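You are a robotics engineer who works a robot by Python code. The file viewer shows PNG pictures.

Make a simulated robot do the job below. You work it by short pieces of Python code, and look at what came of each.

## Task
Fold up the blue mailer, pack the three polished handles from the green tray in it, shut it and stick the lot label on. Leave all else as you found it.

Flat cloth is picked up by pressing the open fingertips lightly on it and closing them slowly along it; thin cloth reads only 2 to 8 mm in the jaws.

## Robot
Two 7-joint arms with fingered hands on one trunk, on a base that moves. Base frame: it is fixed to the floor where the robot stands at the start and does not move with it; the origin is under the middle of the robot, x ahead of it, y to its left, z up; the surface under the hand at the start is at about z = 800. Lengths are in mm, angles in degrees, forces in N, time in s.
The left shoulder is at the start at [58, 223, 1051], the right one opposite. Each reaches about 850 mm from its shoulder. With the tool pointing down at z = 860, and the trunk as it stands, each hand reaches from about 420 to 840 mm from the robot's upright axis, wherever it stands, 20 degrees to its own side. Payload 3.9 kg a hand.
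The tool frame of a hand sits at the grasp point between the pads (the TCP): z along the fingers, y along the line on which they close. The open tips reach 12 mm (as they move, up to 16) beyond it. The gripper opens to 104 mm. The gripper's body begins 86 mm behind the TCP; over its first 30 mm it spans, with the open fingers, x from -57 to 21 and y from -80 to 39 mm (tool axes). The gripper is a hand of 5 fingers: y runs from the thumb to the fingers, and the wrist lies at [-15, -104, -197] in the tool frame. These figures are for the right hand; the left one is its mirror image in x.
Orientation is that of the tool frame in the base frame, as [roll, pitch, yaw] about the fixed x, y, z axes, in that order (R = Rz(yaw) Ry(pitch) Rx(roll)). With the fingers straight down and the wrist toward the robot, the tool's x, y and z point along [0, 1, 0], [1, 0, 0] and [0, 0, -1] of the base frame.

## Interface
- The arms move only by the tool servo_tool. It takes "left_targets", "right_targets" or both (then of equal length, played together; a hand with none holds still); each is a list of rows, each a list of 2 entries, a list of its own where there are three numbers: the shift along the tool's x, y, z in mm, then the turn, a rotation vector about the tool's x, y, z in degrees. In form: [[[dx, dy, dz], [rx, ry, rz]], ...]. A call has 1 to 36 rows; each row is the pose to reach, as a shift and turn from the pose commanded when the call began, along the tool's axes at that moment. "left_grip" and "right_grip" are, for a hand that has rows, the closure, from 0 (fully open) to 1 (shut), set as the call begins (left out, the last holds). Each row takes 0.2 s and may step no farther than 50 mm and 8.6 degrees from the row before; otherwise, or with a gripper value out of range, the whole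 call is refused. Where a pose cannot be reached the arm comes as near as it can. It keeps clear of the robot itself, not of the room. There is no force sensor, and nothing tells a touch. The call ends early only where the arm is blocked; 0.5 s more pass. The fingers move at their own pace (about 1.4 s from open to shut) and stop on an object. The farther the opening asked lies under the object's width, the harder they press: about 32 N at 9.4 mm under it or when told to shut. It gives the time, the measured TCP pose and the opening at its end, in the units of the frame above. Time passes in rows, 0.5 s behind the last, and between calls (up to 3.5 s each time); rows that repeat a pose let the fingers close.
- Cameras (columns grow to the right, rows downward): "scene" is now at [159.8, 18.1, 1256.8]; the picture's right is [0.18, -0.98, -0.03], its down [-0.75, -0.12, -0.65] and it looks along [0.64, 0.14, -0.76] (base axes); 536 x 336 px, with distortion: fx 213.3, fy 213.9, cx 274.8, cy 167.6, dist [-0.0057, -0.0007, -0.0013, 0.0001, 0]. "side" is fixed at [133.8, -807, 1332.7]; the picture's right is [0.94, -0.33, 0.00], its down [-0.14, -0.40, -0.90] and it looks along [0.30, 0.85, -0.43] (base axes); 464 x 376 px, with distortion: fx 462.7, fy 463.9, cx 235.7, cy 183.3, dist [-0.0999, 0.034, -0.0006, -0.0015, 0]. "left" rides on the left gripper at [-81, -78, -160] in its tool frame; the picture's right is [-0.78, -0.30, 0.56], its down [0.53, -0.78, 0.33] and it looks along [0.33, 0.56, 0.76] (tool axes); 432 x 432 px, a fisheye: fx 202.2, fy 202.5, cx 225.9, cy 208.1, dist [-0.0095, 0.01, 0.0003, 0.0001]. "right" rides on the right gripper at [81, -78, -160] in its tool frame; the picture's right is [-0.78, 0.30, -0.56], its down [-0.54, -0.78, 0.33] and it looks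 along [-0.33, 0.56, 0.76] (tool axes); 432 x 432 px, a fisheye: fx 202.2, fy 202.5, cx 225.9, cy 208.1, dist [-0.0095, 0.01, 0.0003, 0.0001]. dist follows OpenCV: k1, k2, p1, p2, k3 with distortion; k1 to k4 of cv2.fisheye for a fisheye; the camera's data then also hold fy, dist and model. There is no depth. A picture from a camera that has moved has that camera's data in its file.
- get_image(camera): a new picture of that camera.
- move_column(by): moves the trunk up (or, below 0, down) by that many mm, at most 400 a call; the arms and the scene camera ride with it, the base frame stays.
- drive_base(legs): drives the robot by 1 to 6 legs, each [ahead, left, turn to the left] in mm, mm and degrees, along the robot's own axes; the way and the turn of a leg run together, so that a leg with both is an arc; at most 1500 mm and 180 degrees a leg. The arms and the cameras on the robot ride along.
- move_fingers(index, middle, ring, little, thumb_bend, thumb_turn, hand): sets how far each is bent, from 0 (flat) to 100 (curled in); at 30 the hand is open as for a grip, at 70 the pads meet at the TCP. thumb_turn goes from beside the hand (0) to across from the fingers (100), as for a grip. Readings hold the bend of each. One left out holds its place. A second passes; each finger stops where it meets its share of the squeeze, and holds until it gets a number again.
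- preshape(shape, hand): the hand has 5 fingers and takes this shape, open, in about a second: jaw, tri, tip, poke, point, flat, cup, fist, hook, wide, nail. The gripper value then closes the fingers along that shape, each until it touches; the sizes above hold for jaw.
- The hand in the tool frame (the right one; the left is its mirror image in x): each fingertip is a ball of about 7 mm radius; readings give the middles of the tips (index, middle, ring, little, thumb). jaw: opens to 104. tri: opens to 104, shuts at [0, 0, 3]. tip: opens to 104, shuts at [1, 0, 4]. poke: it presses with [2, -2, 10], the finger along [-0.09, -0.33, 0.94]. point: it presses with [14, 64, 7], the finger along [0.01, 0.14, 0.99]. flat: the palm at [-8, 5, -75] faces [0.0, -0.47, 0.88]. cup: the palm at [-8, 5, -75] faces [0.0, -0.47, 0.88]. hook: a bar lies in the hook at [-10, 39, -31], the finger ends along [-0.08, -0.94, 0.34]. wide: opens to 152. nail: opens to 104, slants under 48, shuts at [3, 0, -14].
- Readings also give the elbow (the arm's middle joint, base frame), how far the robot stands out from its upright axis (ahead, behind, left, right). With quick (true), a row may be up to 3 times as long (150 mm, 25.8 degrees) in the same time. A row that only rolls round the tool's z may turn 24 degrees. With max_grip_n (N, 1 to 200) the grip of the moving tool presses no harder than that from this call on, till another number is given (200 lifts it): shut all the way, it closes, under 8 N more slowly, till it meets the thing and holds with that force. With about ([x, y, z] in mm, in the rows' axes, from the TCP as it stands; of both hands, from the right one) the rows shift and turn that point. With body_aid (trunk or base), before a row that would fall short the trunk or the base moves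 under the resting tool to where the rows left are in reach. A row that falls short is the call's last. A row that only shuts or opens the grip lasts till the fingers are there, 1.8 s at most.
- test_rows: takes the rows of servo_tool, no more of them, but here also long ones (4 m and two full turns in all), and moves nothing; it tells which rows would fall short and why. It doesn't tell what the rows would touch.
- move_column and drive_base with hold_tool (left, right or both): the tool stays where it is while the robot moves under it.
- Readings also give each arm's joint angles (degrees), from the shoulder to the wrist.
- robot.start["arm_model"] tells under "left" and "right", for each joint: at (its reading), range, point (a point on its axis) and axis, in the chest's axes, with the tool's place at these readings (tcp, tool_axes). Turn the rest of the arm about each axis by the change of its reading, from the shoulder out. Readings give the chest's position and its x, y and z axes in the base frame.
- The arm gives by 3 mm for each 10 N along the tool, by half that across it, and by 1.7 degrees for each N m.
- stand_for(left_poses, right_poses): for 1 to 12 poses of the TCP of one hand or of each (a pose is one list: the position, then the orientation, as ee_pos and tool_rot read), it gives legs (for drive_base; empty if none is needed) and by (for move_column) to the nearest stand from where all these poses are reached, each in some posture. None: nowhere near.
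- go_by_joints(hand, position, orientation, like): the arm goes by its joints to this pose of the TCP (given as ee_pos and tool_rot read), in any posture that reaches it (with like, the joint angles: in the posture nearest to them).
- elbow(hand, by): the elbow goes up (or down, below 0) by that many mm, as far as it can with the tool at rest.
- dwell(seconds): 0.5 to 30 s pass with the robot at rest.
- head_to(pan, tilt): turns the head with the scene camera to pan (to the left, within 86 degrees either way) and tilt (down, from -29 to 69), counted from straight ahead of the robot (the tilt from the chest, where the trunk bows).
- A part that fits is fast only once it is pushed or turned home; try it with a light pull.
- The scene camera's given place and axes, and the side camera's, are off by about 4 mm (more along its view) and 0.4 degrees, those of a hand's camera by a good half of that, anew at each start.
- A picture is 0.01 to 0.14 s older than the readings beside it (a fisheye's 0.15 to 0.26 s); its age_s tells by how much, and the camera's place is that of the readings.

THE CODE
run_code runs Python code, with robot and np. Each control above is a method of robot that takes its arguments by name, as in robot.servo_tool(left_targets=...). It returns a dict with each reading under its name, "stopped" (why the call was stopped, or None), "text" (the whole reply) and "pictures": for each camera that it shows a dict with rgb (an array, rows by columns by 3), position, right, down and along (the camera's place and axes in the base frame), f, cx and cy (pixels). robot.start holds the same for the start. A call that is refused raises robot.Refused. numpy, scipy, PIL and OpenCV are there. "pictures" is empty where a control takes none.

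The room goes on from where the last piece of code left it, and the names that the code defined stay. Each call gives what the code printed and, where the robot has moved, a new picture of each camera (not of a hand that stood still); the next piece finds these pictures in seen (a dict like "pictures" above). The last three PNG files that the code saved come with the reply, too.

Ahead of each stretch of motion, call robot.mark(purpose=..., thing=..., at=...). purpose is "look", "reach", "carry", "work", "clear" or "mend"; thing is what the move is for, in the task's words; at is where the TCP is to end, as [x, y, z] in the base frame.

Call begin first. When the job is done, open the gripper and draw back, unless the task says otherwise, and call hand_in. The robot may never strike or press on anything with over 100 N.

Request:
begin()

```text
The code runs in /workdir/runs/start0.
clock: 0.0
left_ee_pos: [419.8, 405.2, 999.7]
left_tool_rot: [-179.8, 0.1, 90.0]
left_finger_gap: 103.4
left_shape: jaw
left_bend: [30.0, 30.0, 30.0, 30.0, 30.0, 97.0]
left_fingertips: [[-5.0, 57.9, 3.7], [11.5, 58.9, 4.1], [28.5, 60.2, -0.4], [43.1, 56.3, -19.4], [0.7, -58.4, 2.2]]
left_joint angles: [47.2, 80.4, -1.2, 119.1, 81.3, -94.2, 28.9]
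left_elbow: [105.3, 545.6, 1019.1]
right_ee_pos: [435.0, 44.7, 1078.3]
right_tool_rot: [-179.9, 0.0, 89.8]
right_finger_gap: 103.6
right_shape: jaw
right_bend: [30.0, 30.0, 30.0, 30.0, 30.0, 97.0]
right_fingertips: [[5.6, 58.2, 3.4], [-11.4, 59.3, 4.6], [-28.9, 58.7, 0.5], [-43.4, 57.0, -18.7], [-0.7, -58.6, 1.2]]
right_joint angles: [124.9, 10.3, -74.0, 100.7, -99.1, 105.5, -92.4]
right_elbow: [350.1, -264.4, 1195.7]
trunk travel left (down, up): [-175.0, 216.0]
robot x, y, heading: [-4.2, -3.3, -0.1]
stands out: [511.0, 424.0, 620.0, 319.0]
chest position: [20.1, 1.5, 1056.9]
chest axes: [[0.9858, -0.0003, -0.1678], [0.0, 1.0, -0.0021], [0.1678, 0.002, 0.9858]]
head pan, tilt: [10.3, 39.8]
at 0 s; pictures: scene, right, left, side
```

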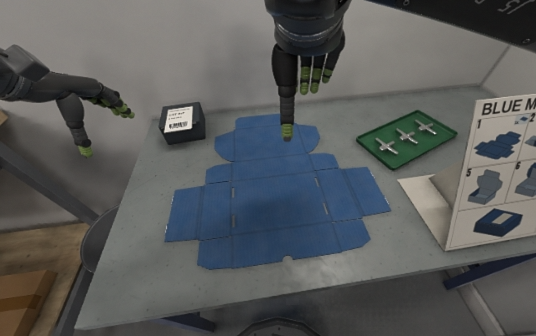

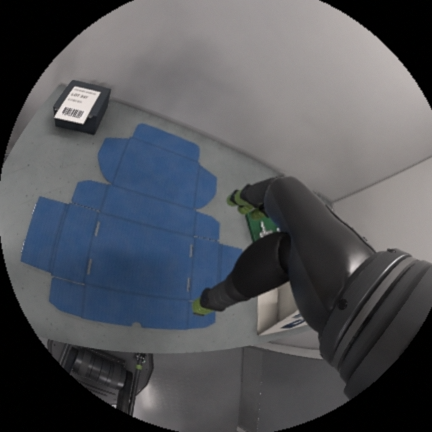

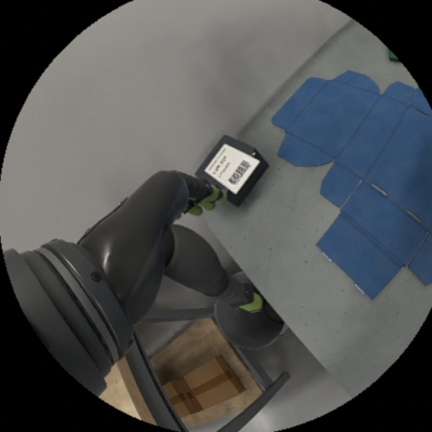

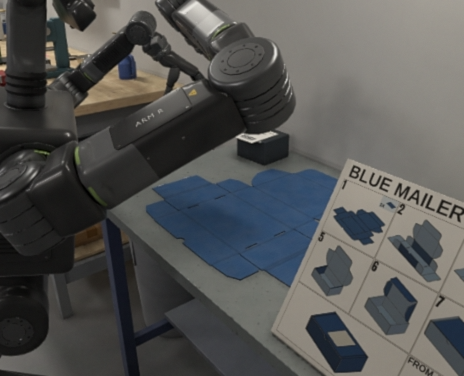

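```python
import numpy as np, cv2, json
from PIL import Image
print(robot.start.keys())
P=robot.start['pictures']
for k,v in P.items():
    print(k,{a:(b if a!='rgb' else b.shape) for a,b in v.items()})
def save(p,name,s=3,crop=None):
    im=p['rgb'] if isinstance(p,dict) else p
    if crop is not None:
        x0,y0,x1,y1=crop; im=im[y0:y1,x0:x1]
    im=cv2.resize(im,None,fx=s,fy=s,interpolation=cv2.INTER_CUBIC)
    Image.fromarray(im).save(name)
save(P['scene'],'a.png',3); save(P['side'],'b.png',3); save(P['right'],'c.png',3)
print(json.dumps(robot.start['arm_model'],default=lambda o:np.array(o).tolist()))
print(robot.start['text'])
```

```text
dict_keys(['stopped', 'text', 'clock', 'left_ee_pos', 'left_tool_rot', 'left_finger_gap', 'left_shape', 'left_bend', 'left_fingertips', 'left_joint angles', 'left_elbow', 'right_ee_pos', 'right_tool_rot', 'right_finger_gap', 'right_shape', 'right_bend', 'right_fingertips', 'right_joint angles', 'right_elbow', 'trunk travel left (down, up)', 'robot x, y, heading', 'stands out', 'chest position', 'chest axes', 'head pan, tilt', 'pictures', 'arm_model'])
scene {'position': array([ 159.8,   18.1, 1256.8]), 'right': array([ 0.1766, -0.9839, -0.028 ]), 'down': array([-0.7501, -0.1161, -0.651 ]), 'along': array([ 0.6372,  0.136 , -0.7586]), 'f': 213.3, 'cx': 274.8, 'cy': 167.6, 'fy': 213.9, 'dist': array([-0.0057, -0.0007, -0.0013,  0.0001,  0.    ]), 'model': 'radial', 'age_s': 0.029, 'rgb': (336, 536, 3)}
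right {'position': array([ 357. ,  126.3, 1238. ]), 'right': array([ 0.2962, -0.7754,  0.5577]), 'down': array([-0.7773, -0.535 , -0.3311]), 'along': array([ 0.5551, -0.3354, -0.7612]), 'f': 202.2, 'cx': 225.9, 'cy': 208.1, 'fy': 202.5, 'dist': array([-0.0095,  0.01  ,  0.0003,  0.0001]), 'model': 'fisheye', 'age_s': 0.154, 'rgb': (432, 432, 3)}
left {'position': array([ 341.6,  325.1, 1157.7]), 'right': array([-0.2984, -0.7764, -0.5552]), 'down': array([-0.7763,  0.5358, -0.3321]), 'along': array([ 0.5554,  0.3319, -0.7625]), 'f': 202.2, 'cx': 225.9, 'cy': 208.1, 'fy': 202.5, 'dist': array([-0.0095,  0.01  ,  0.0003,  0.0001]), 'model': 'fisheye', 'age_s': 0.22, 'rgb': (432, 432, 3)}
side {'position': array([ 133.8, -807. , 1332.7]), 'right': array([ 0.9429, -0.3331,  0.    ]), 'down': array([-0.1421, -0.4022, -0.9044]), 'along': array([ 0.3012,  0.8528, -0.4266]), 'f': 462.7, 'cx': 235.7, 'cy': 183.3, 'fy': 463.9, 'dist': array([-0.0999,  0.034 , -0.0006, -0.0015,  0.    ]), 'model': 'radial', 'age_s': 0.04, 'rgb': (376, 464, 3)}
{"left": {"at": [47.23, 80.4, -1.16, 119.1, 81.31, -94.23, 28.93], "range": [[-66.0, 170.0], [-23.0, 147.0], [-147.0, 147.0], [2.0, 144.0], [-164.0, 164.0], [-115.0, 115.0], [-172.0, 172.0]], "point": [[38.5, 151.4, 0.8], [38.5, 220.9, 0.9], [50.5, 317.8, -10.0], [92.4, 543.9, -21.0], [154.1, 514.3, 50.2], [266.3, 414.8, 190.9], [306.3, 414.9, 153.2]], "axis": [[0.0003, -1.0, -0.002], [0.6781, -0.0013, 0.7349], [-0.1222, -0.9863, 0.1111], [0.7108, -0.1651, -0.6837], [-0.5458, 0.4837, -0.6842], [-0.3311, -0.8746, -0.3542], [-0.7273, -0.0026, 0.6863]], "slides": [false, false, false, false, false, false, false], "tcp": [402.4, 400.4, 14.0], "tool_axes": [[-0.0009, 1.0, 0.0027], [0.9858, 0.0005, 0.1679], [0.1679, 0.0029, -0.9858]]}, "right": {"at":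 [124.87, 10.32, -74.02, 100.7, -99.11, 105.48, -92.39], "range": [[-66.0, 170.0], [-23.0, 147.0], [-147.0, 147.0], [2.0, 144.0], [-164.0, 164.0], [-115.0, 115.0], [-172.0, 172.0]], "point": [[38.7, -155.7, 0.1], [38.7, -225.2, 0.0], [118.0, -242.9, 55.3], [302.6, -265.3, 191.0], [302.3, -172.2, 224.2], [268.1, 25.6, 268.6], [308.1, 25.7, 230.8]], "axis": [[0.0003, -1.0, -0.002], [0.5727, 0.0019, -0.8198], [0.8066, -0.18, 0.5631], [-0.5909, -0.2725, 0.7593], [-0.1662, 0.9621, 0.216], [-0.686, 0.0445, -0.7263], [0.7271, 0.0023, -0.6866]], "slides": [false, false, false, false, false, false, false], "tcp": [404.1, 41.2, 91.7], "tool_axes": [[0.0003, 1.0, 0.0036], [0.9859, -0.0009, 0.1675], [0.1675, 0.0035, -0.9859]]}}
clock: 0.0
left_ee_pos: [419.8, 405.2, 999.7]
left_tool_rot: [-179.8, 0.1, 90.0]
left_finger_gap: 103.4
left_shape: jaw
left_bend: [30.0, 30.0, 30.0, 30.0, 30.0, 97.0]
left_fingertips: [[-5.0, 57.9, 3.7], [11.5, 58.9, 4.1], [28.5, 60.2, -0.4], [43.1, 56.3, -19.4], [0.7, -58.4, 2.2]]
left_joint angles: [47.2, 80.4, -1.2, 119.1, 81.3, -94.2, 28.9]
left_elbow: [105.3, 545.6, 1019.1]
right_ee_pos: [435.0, 44.7, 1078.3]
right_tool_rot: [-179.9, 0.0, 89.8]
right_finger_gap: 103.6
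right_shape: jaw
right_bend: [30.0, 30.0, 30.0, 30.0, 30.0, 97.0]
right_fingertips: [[5.6, 58.2, 3.4], [-11.4, 59.3, 4.6], [-28.9, 58.7, 0.5], [-43.4, 57.0, -18.7], [-0.7, -58.6, 1.2]]
right_joint angles: [124.9, 10.3, -74.0, 100.7, -99.1, 105.5, -92.4]
right_elbow: [350.1, -264.4, 1195.7]
trunk travel left (down, up): [-175.0, 216.0]
robot x, y, heading: [-4.2, -3.3, -0.1]
stands out: [511.0, 424.0, 620.0, 319.0]
chest position: [20.1, 1.5, 1056.9]
chest axes: [[0.9858, -0.0003, -0.1678], [0.0, 1.0, -0.0021], [0.1678, 0.002, 0.9858]]
head pan, tilt: [10.3, 39.8]
at 0 s; pictures: a.png, b.png, c.png
```

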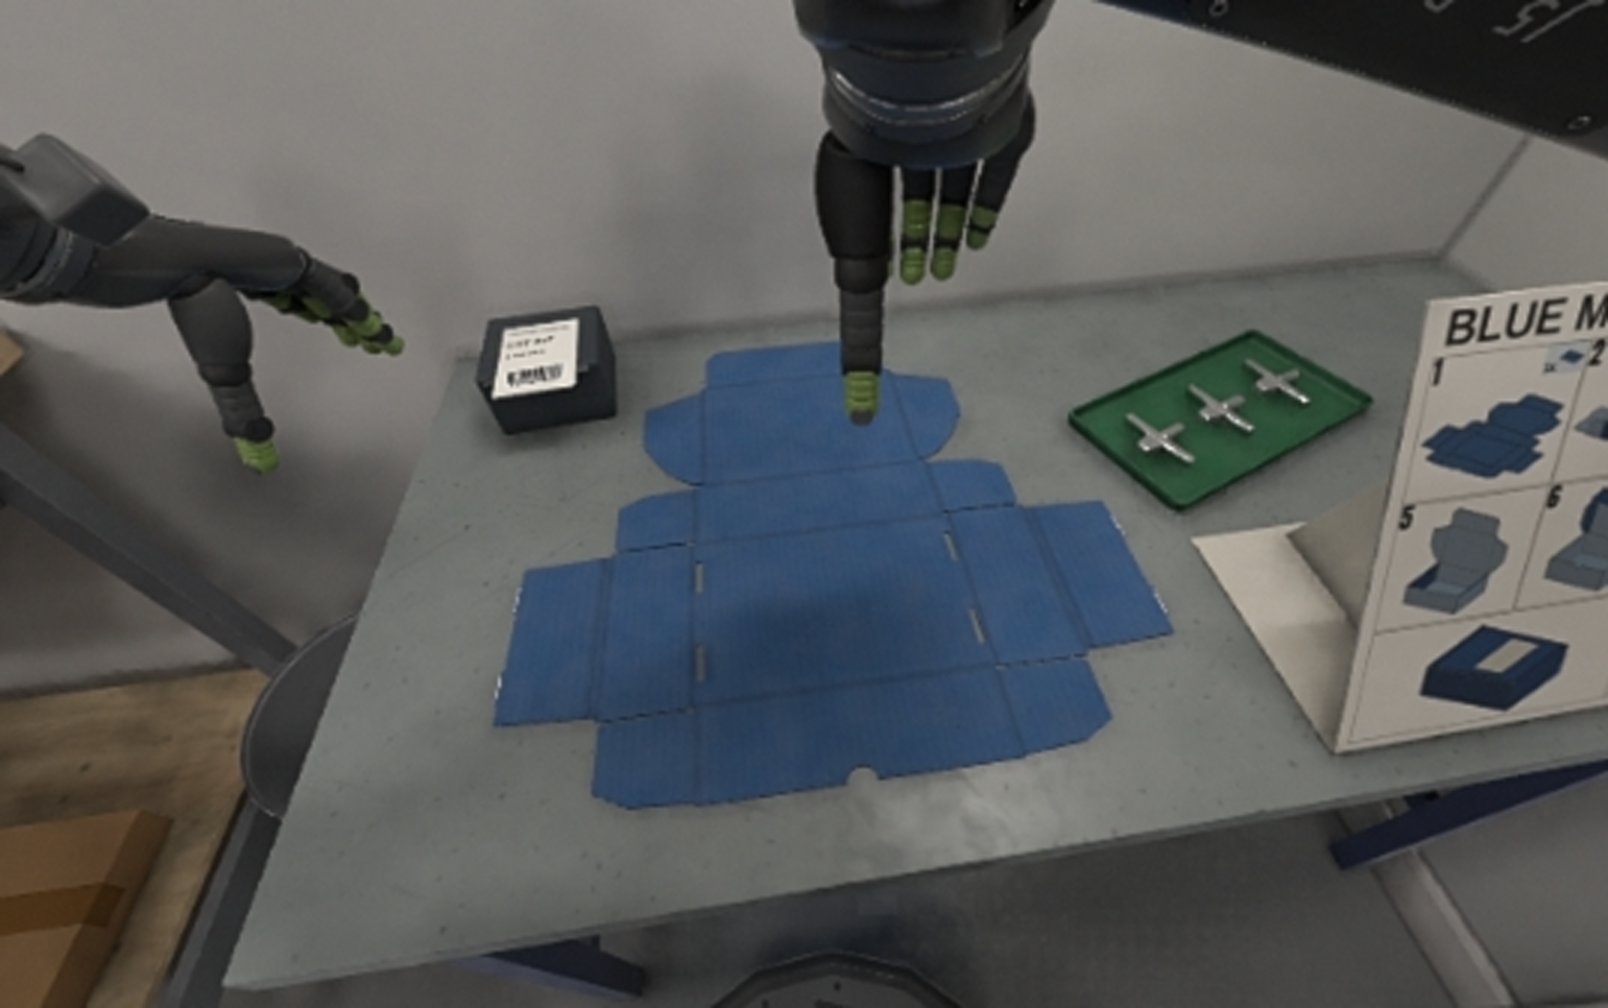

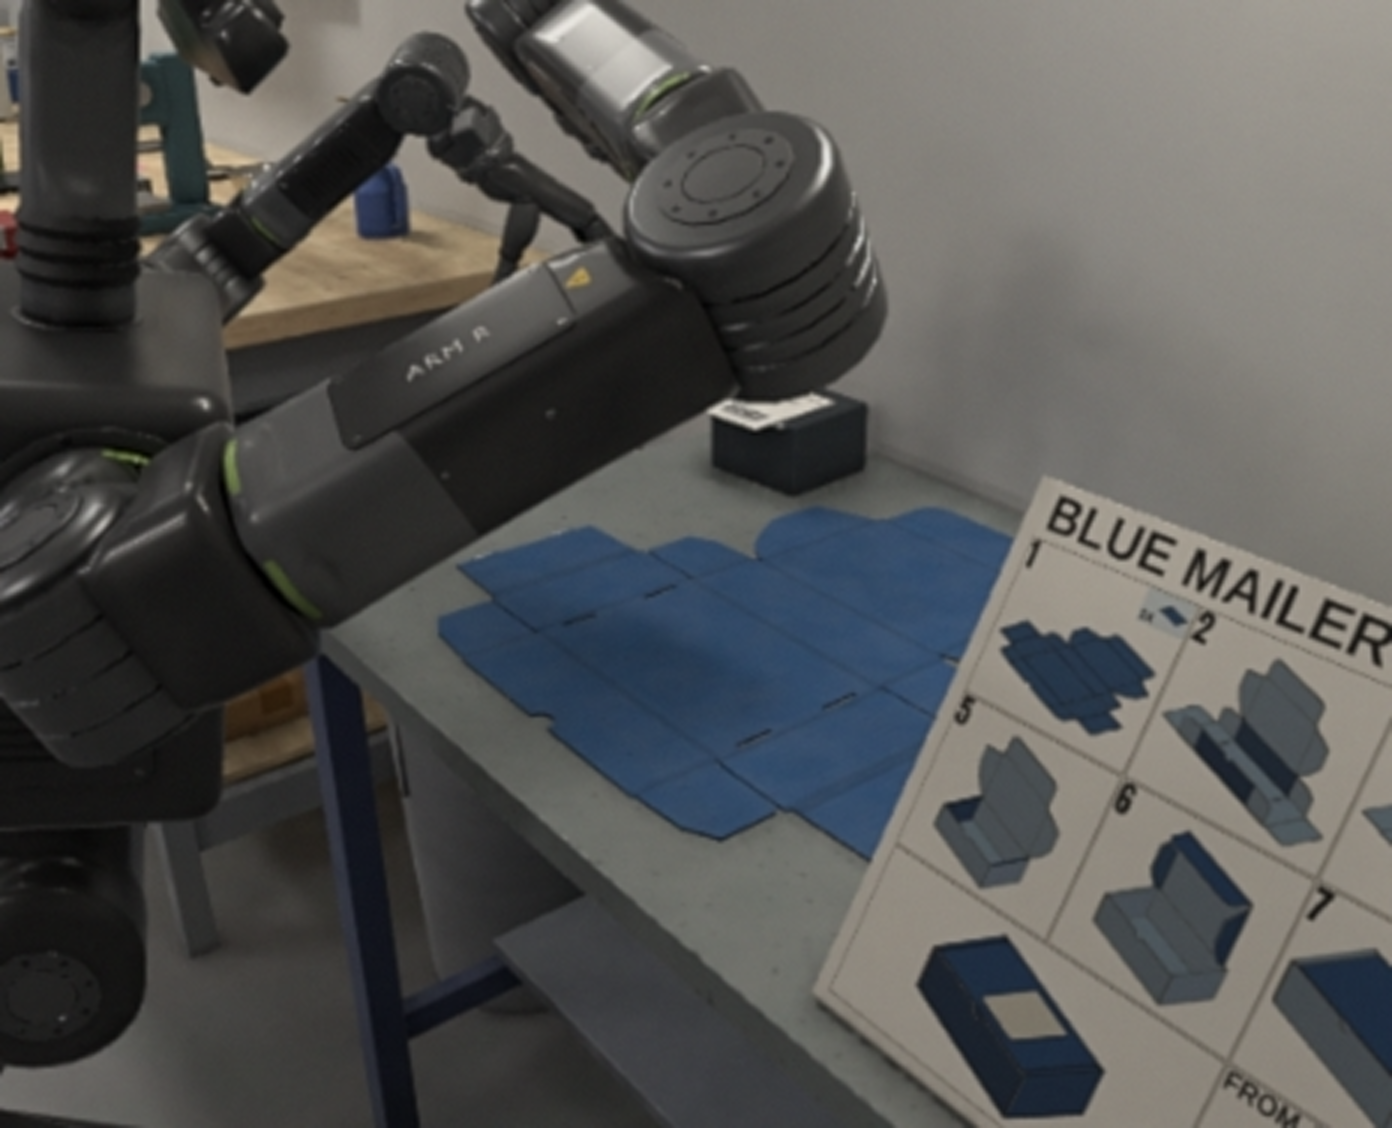

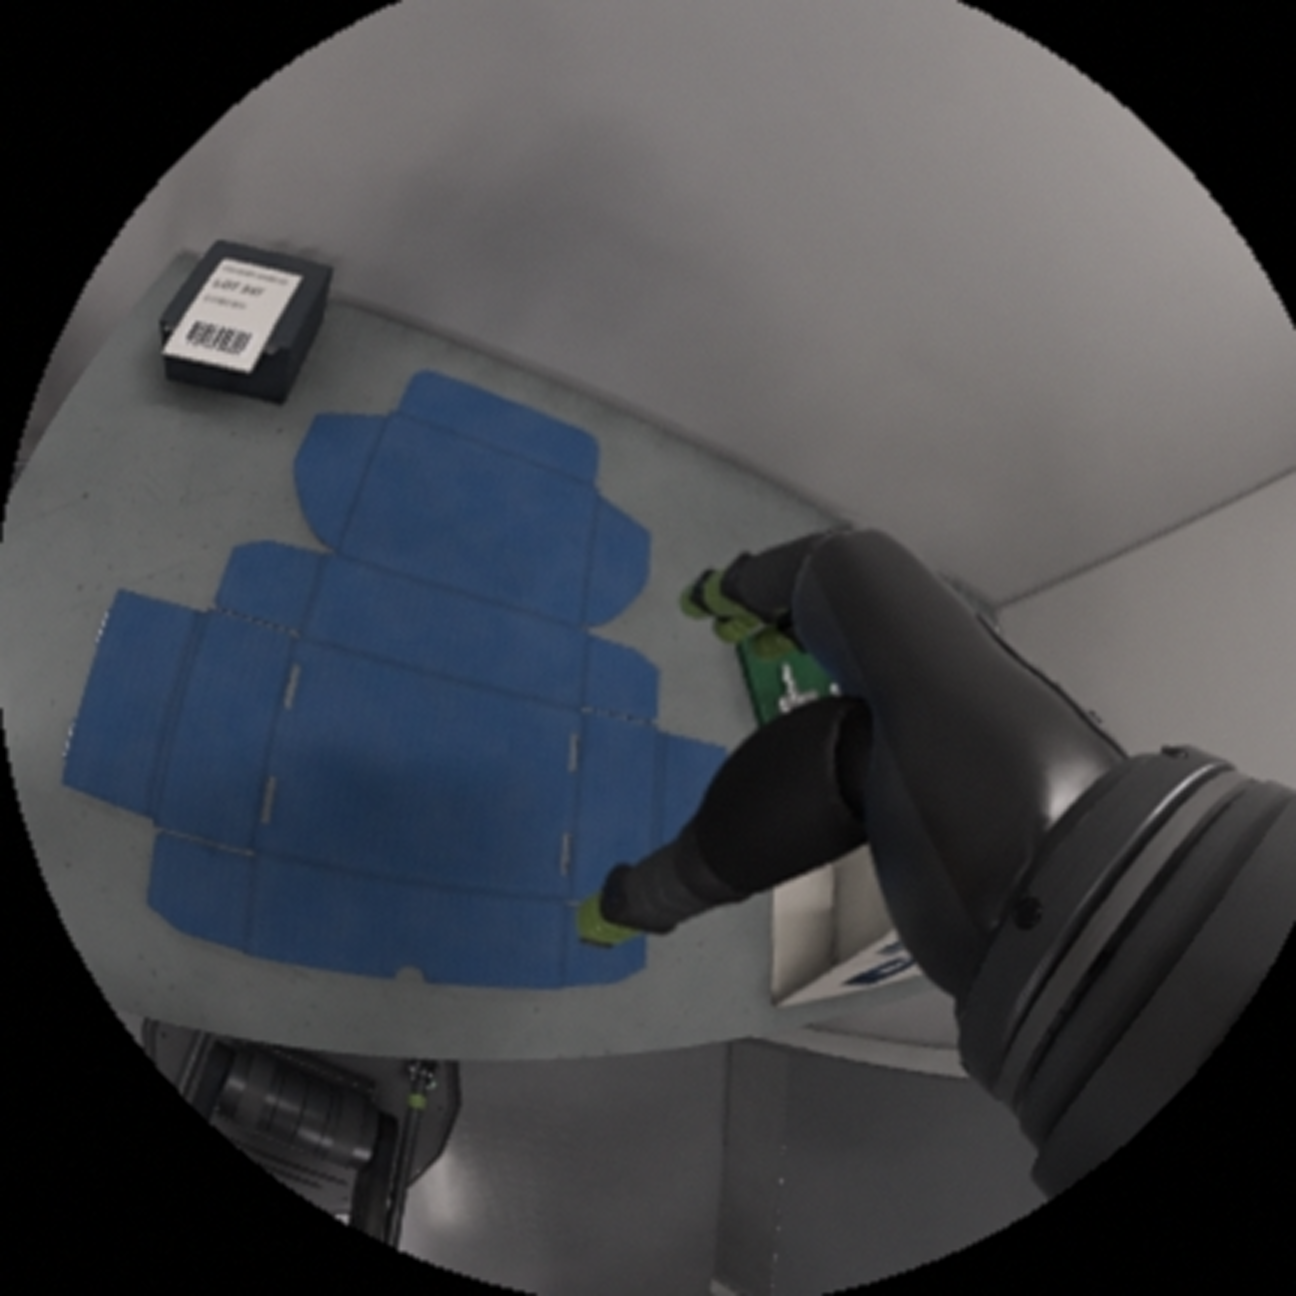

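```python
robot.mark(purpose="look",thing="instruction card of the blue mailer",at=[435,45,1078])
r=robot.head_to(pan=-48,tilt=32)
print(r['text'])
p=robot.get_image(camera='scene')['pictures']['scene']
card=p
save(p,'a.png',3)
```

```text
clock: 1.7
left_ee_pos: [419.8, 405.2, 1000.0]
left_tool_rot: [-179.8, 0.1, 90.0]
left_finger_gap: 103.4
left_shape: jaw
left_bend: [30.0, 30.0, 30.0, 30.0, 30.0, 97.0]
left_fingertips: [[-5.0, 57.9, 3.7], [11.5, 58.9, 4.1], [28.5, 60.2, -0.4], [43.1, 56.3, -19.4], [0.7, -58.4, 2.2]]
left_joint angles: [47.5, 80.3, -1.3, 119.0, 81.4, -94.4, 28.9]
left_elbow: [110.6, 547.8, 1018.6]
right_ee_pos: [435.3, 44.7, 1078.2]
right_tool_rot: [-179.9, 0.1, 89.9]
right_finger_gap: 103.6
right_shape: jaw
right_bend: [30.0, 30.0, 30.0, 30.0, 30.0, 97.0]
right_fingertips: [[5.6, 58.2, 3.4], [-11.4, 59.3, 4.6], [-28.9, 58.7, 0.5], [-43.4, 57.0, -18.7], [-0.7, -58.6, 1.2]]
right_joint angles: [124.9, 10.3, -74.1, 100.6, -99.1, 105.5, -92.5]
right_elbow: [350.1, -264.4, 1195.7]
trunk travel left (down, up): [-175.0, 216.0]
robot x, y, heading: [-4.2, -3.3, -0.1]
stands out: [511.0, 424.0, 619.0, 319.0]
chest position: [20.1, 1.4, 1056.9]
chest axes: [[0.9858, -0.0003, -0.1677], [0.0, 1.0, -0.002], [0.1677, 0.002, 0.9858]]
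head pan, tilt: [-47.9, 32.1]
at 2 s; pictures: scene, side, a.png
```

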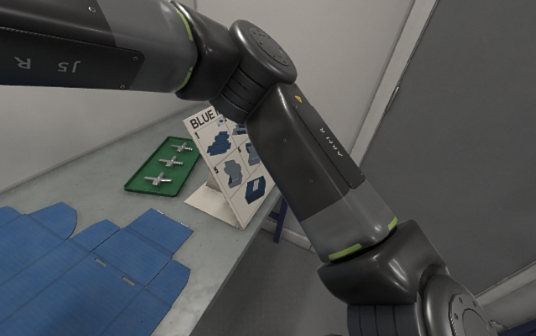

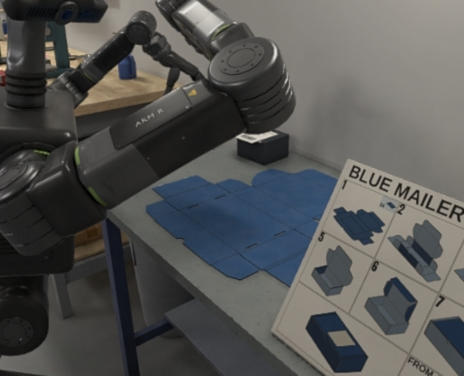

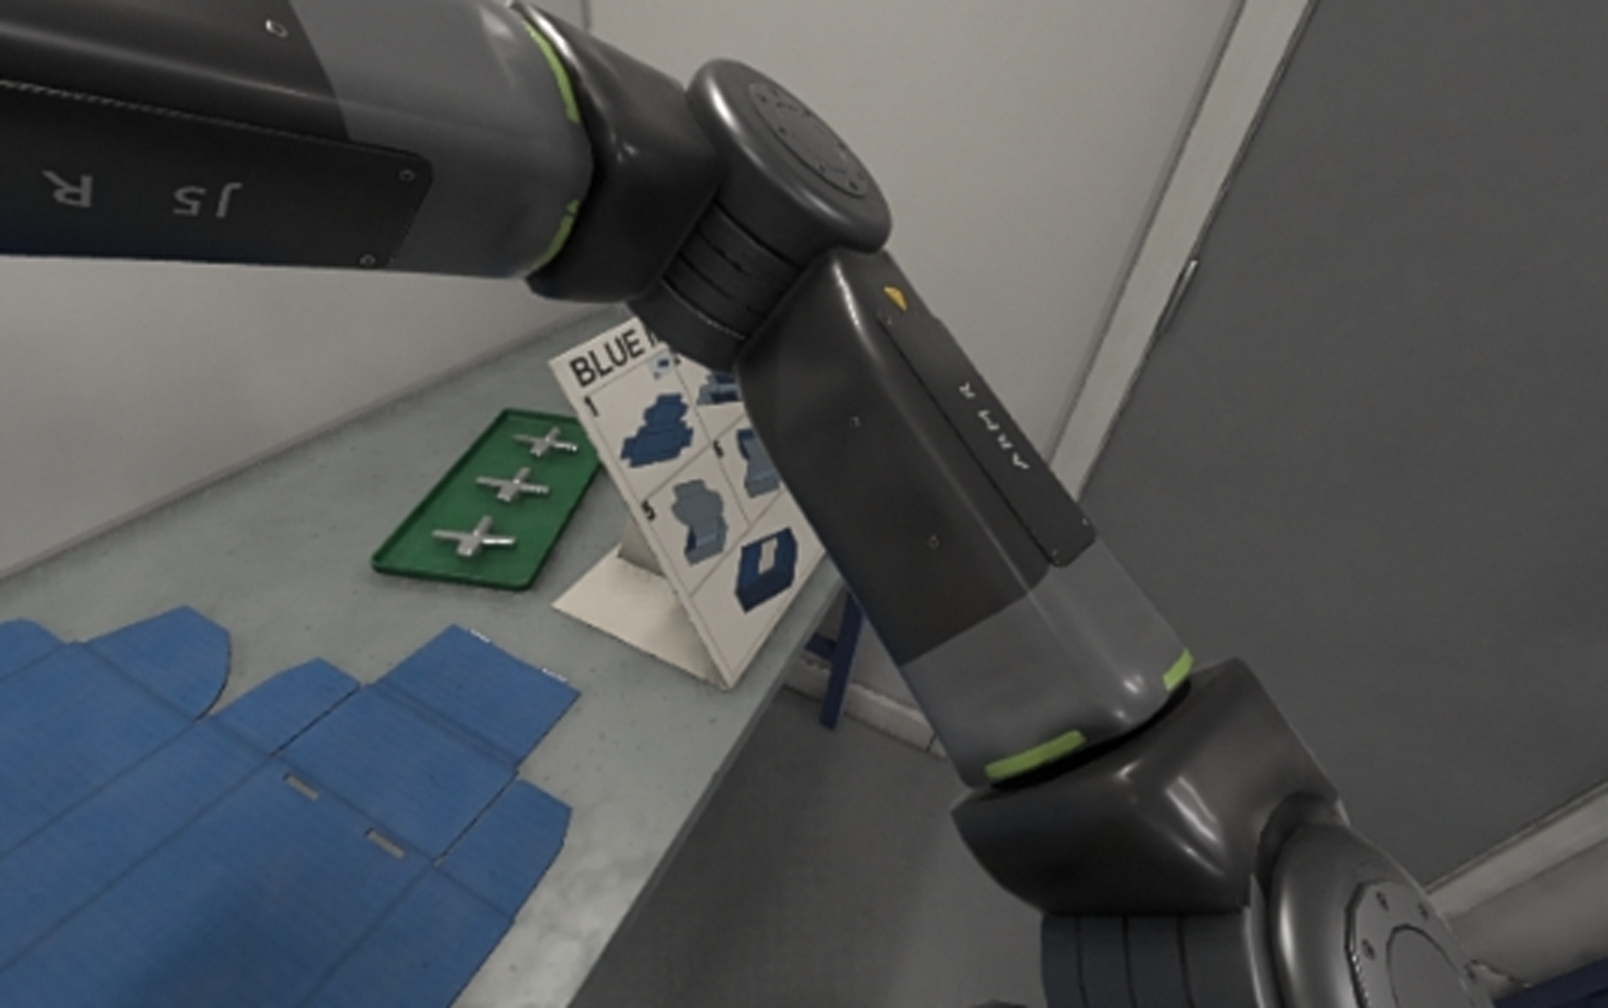

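```python
from scipy.spatial.transform import Rotation as Rot
from scipy.optimize import least_squares
def proj(p,X):
    X=np.asarray(X,float); d=X-p['position']
    x=d@p['right']; y=d@p['down']; z=d@p['along']
    k=p['dist']
    if p['model']=='fisheye':
        r=np.hypot(x,y)+1e-9; th=np.arctan2(r,z)
        td=th*(1+k[0]*th**2+k[1]*th**4+k[2]*th**6+k[3]*th**8)
        u=td*x/r; v=td*y/r
    else:
        a=x/z;b=y/z;r2=a*a+b*b
        rad=1+k[0]*r2+k[1]*r2**2+k[4]*r2**3
        u=a*rad+2*k[2]*a*b+k[3]*(r2+2*a*a); v=b*rad+k[2]*(r2+2*b*b)+2*k[3]*a*b
        u=np.where(z>1,u,1e3); v=np.where(z>1,v,1e3)
    return np.stack([p['f']*u+p['cx'],p['fy']*v+p['cy']],-1)
def ray(p,uv):
    K=np.array([[p['f'],0,p['cx']],[0,p['fy'],p['cy']],[0,0,1.]])
    if p['model']=='fisheye':
        u=(uv[0]-p['cx'])/p['f']; v=(uv[1]-p['cy'])/p['fy']; td=np.hypot(u,v)+1e-12; th=td;k=p['dist']
        for i in range(20): th=td/(1+k[0]*th**2+k[1]*th**4+k[2]*th**6+k[3]*th**8)
        d=np.array([np.sin(th)*u/td,np.sin(th)*v/td,np.cos(th)])
    else:
        n=cv2.undistortPoints(np.array([[uv]],float),K,np.array(p['dist'],float))[0,0]
        d=np.array([n[0],n[1],1.])
    d=d[0]*p['right']+d[1]*p['down']+d[2]*p['along']
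    return d/np.linalg.norm(d)
def onz(p,uv,z):
    d=ray(p,uv); return p['position']+d*(z-p['position'][2])/d[2]
def tri(obs):
    A=np.zeros((3,3));b=np.zeros(3)
    for p,uv in obs:
        d=ray(p,uv);M=np.eye(3)-np.outer(d,d);A+=M;b+=M@p['position']
    X=np.linalg.solve(A,b)
    return X,[np.round(proj(p,X)-uv,1) for p,uv in obs]
def ortho(p,z,xr=(250,850),yr=(-400,400),s=2,grid=50):
    xs=xr[1]-np.arange(int((xr[1]-xr[0])*s))/s; ys=yr[1]-np.arange(int((yr[1]-yr[0])*s))/s
    Y,X=np.meshgrid(ys,xs); uv=proj(p,np.stack([X,Y,np.full_like(X,z)],-1)).astype(np.float32)
    im=cv2.remap(p['rgb'],uv[...,0],uv[...,1],cv2.INTER_CUBIC).copy()
    if grid:
        for x in range(int(np.ceil(xr[0]/grid)*grid),int(xr[1])+1,grid):
            r=int((xr[1]-x)*s); cv2.putText(im,str(x),(2,r),0,0.45,(255,255,0),1)
            for y in range(int(np.ceil(yr[0]/grid)*grid),int(yr[1])+1,grid):
                cv2.drawMarker(im,(int((yr[1]-y)*s),r),(255,255,0),0,7,1)
        for y in range(int(np.ceil(yr[0]/grid)*grid),int(yr[1])+1,grid):
            cv2.putText(im,str(y),(int((yr[1]-y)*s),12),0,0.45,(255,255,0),1)
    return im
def sv(im,n): Image.fromarray(im).save(n)
sv(ortho(P['scene'],802),'a.png'); sv(ortho(P['right'],802),'b.png'); sv(ortho(P['left'],802),'c.png')
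```

```text
at 2 s; pictures: a.png, b.png, c.png
```

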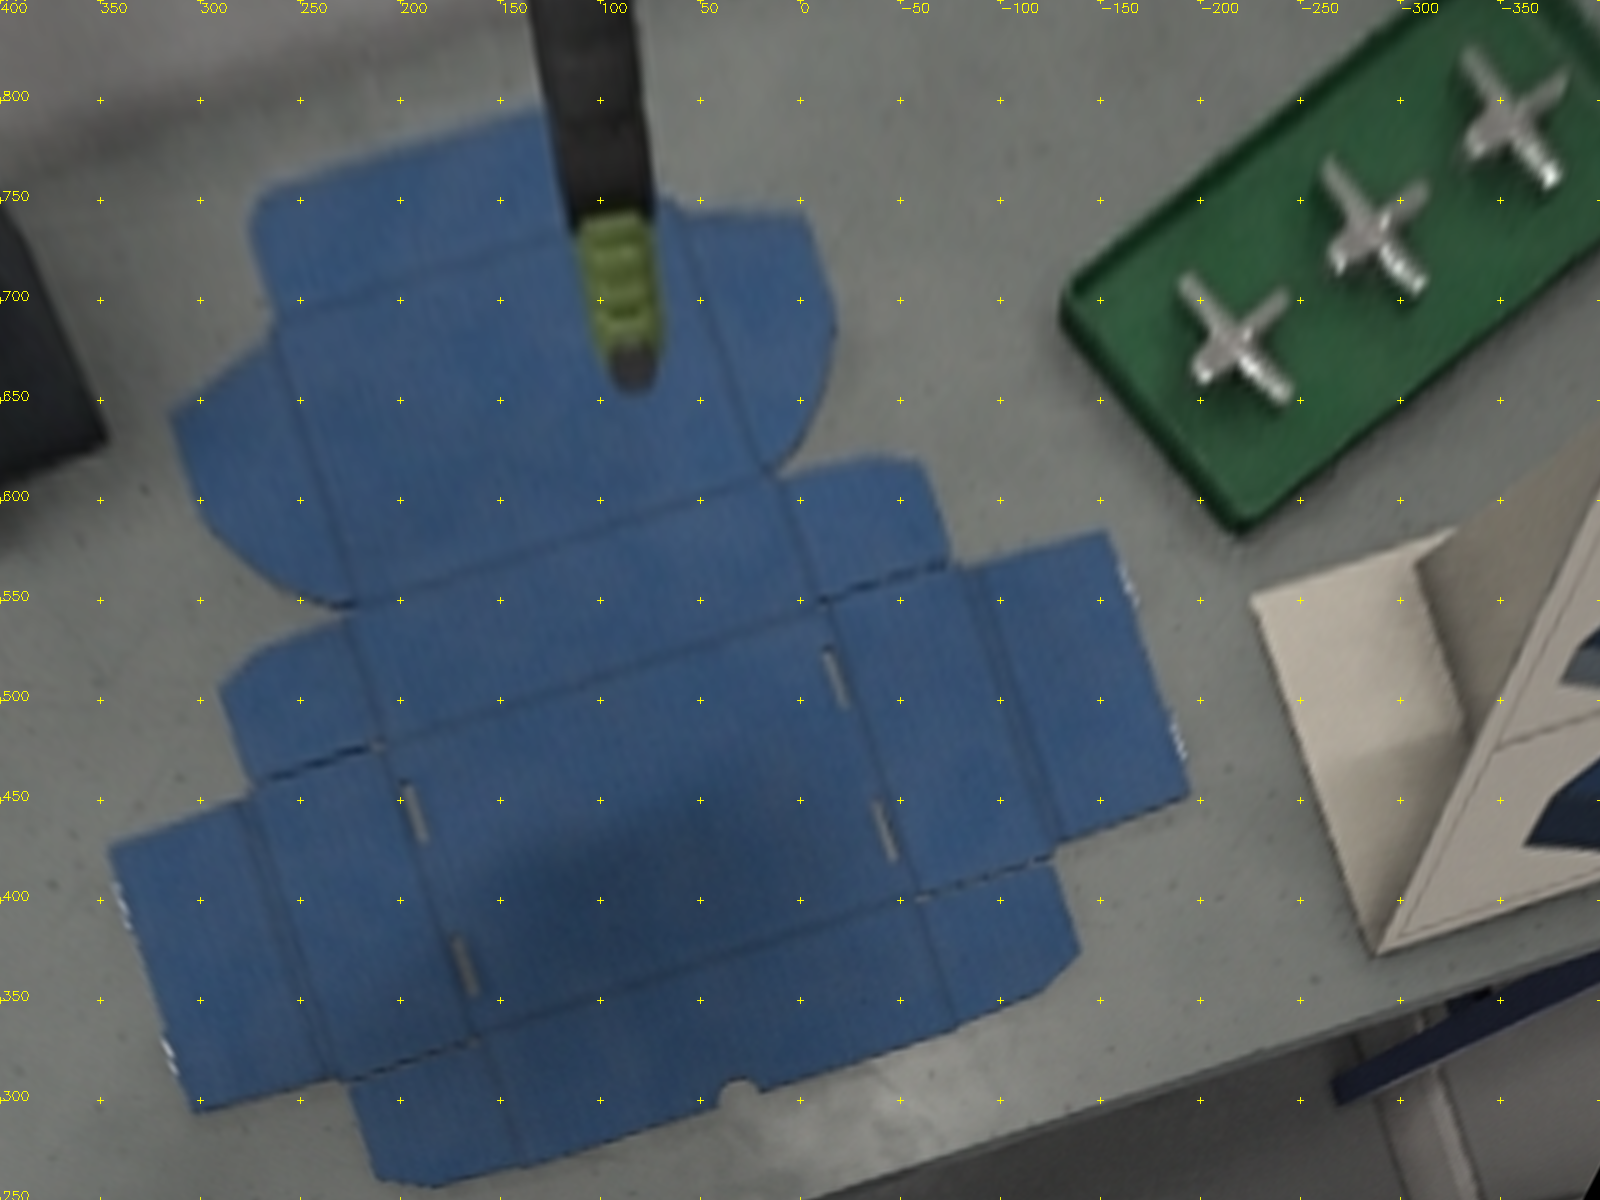

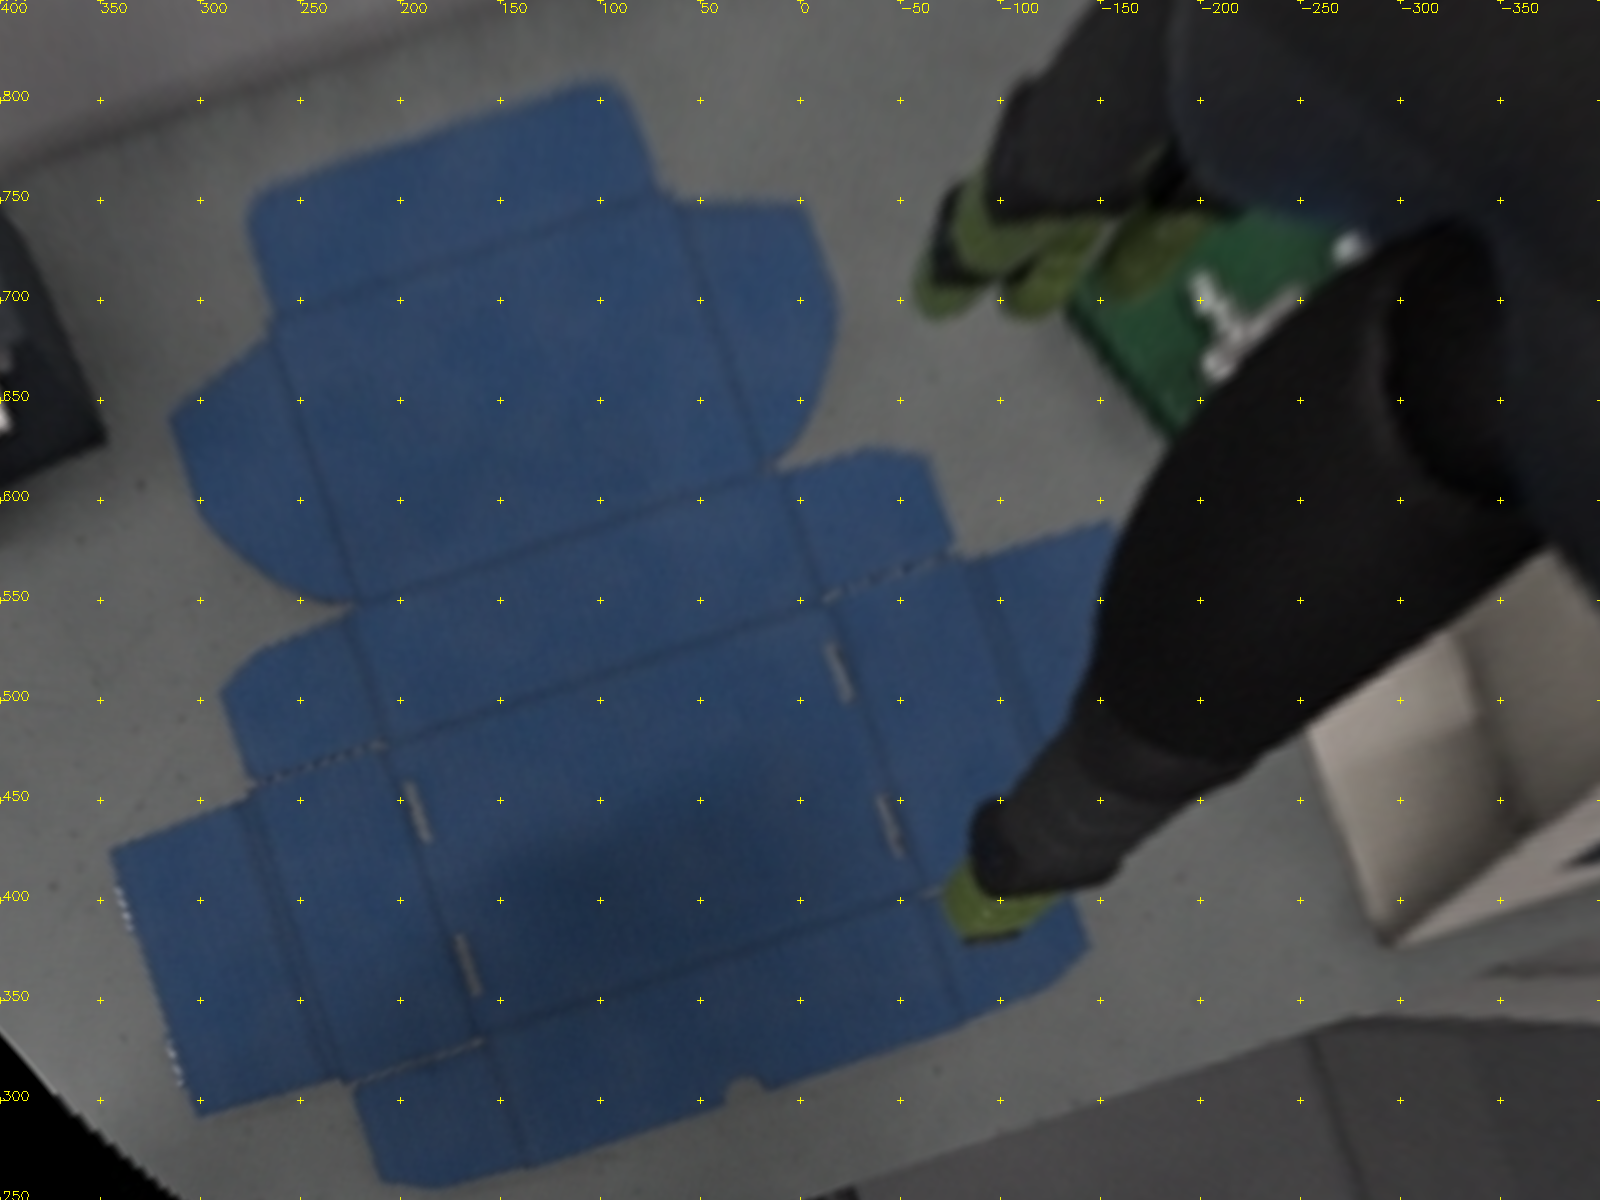

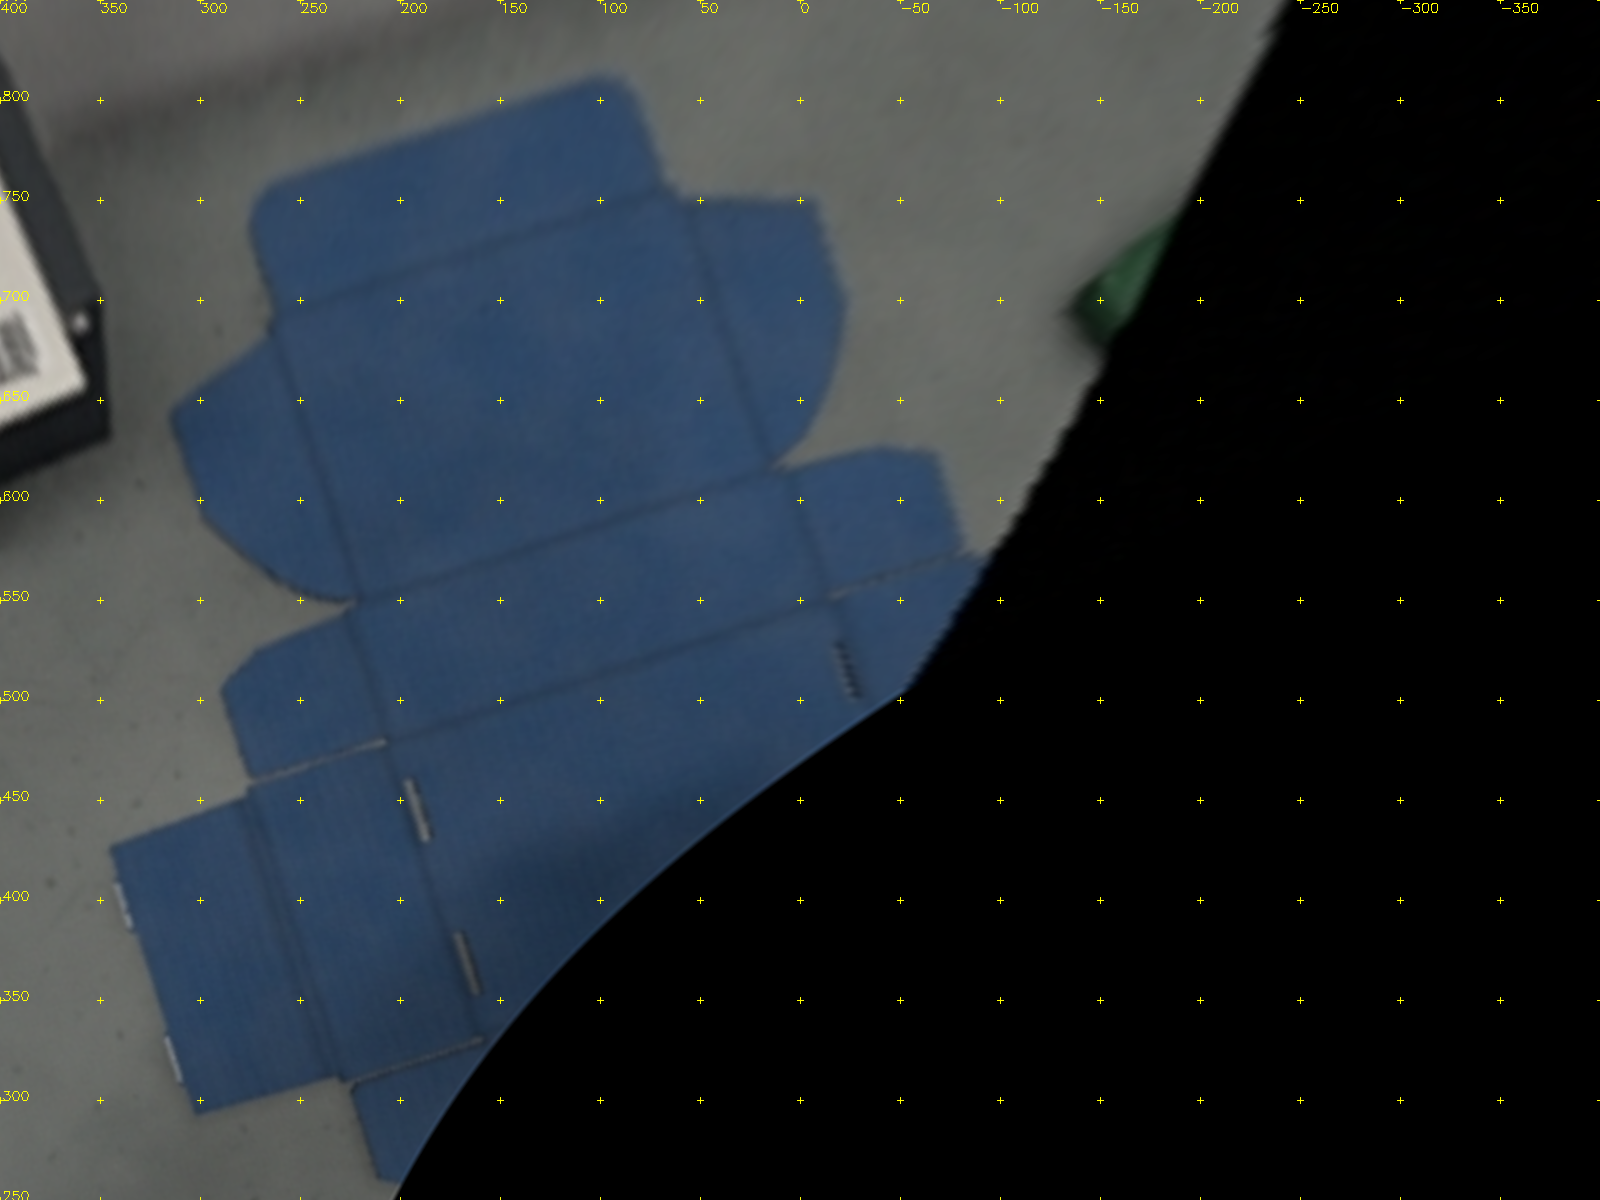

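```python
def avg(cam,n=6):
    ps=[robot.get_image(camera=cam)['pictures'][cam] for i in range(n)]
    p=dict(ps[-1]); p['rgb']=np.clip(np.mean([q['rgb'].astype(float) for q in ps],0)+0.5,0,255).astype(np.uint8); return p
TH=np.radians(17.6); O=np.array([441.,76.,800.])
def Rz(a): return Rot.from_euler('z',a,degrees=True).as_matrix()
RB=Rz(17.6)
def W(p): return np.asarray(p,float)@RB.T+O
def Bf(p): return (np.asarray(p,float)-O)@RB
def orthoB(p,z=2,ur=(-220,420),vr=(-400,400),s=2,grid=50,gain=1.0):
    us=ur[1]-np.arange(int((ur[1]-ur[0])*s))/s; vs=vr[1]-np.arange(int((vr[1]-vr[0])*s))/s
    V,U=np.meshgrid(vs,us); uv=proj(p,W(np.stack([U,V,np.full_like(U,z)],-1))).astype(np.float32)
    im=cv2.remap(p['rgb'],uv[...,0],uv[...,1],cv2.INTER_CUBIC); im=np.clip(im*float(gain),0,255).astype(np.uint8).copy()
    if grid:
        for x in range(int(np.ceil(ur[0]/grid)*grid),int(ur[1])+1,grid):
            r=int((ur[1]-x)*s); cv2.putText(im,str(x),(2,r),0,0.45,(255,255,0),1)
            for y in range(int(np.ceil(vr[0]/grid)*grid),int(vr[1])+1,grid):
                cv2.drawMarker(im,(int((vr[1]-y)*s),r),(255,255,0),0,7,1)
        for y in range(int(np.ceil(vr[0]/grid)*grid),int(vr[1])+1,grid):
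            cv2.putText(im,str(y),(int((vr[1]-y)*s),12),0,0.45,(255,255,0),1)
    return im
pr=avg('right'); pl=avg('left'); ps=avg('side'); pc=avg('scene')
sv(orthoB(pr,gain=1.6,ur=(-220,400),vr=(-330,450)),'a.png')
sv(orthoB(pl,gain=1.6,ur=(-160,160),vr=(60,380),s=4,grid=20),'b.png')
save(ps,'c.png',6,(260,150,464,376))
```

```text
at 2 s; pictures: a.png, b.png, c.png
```

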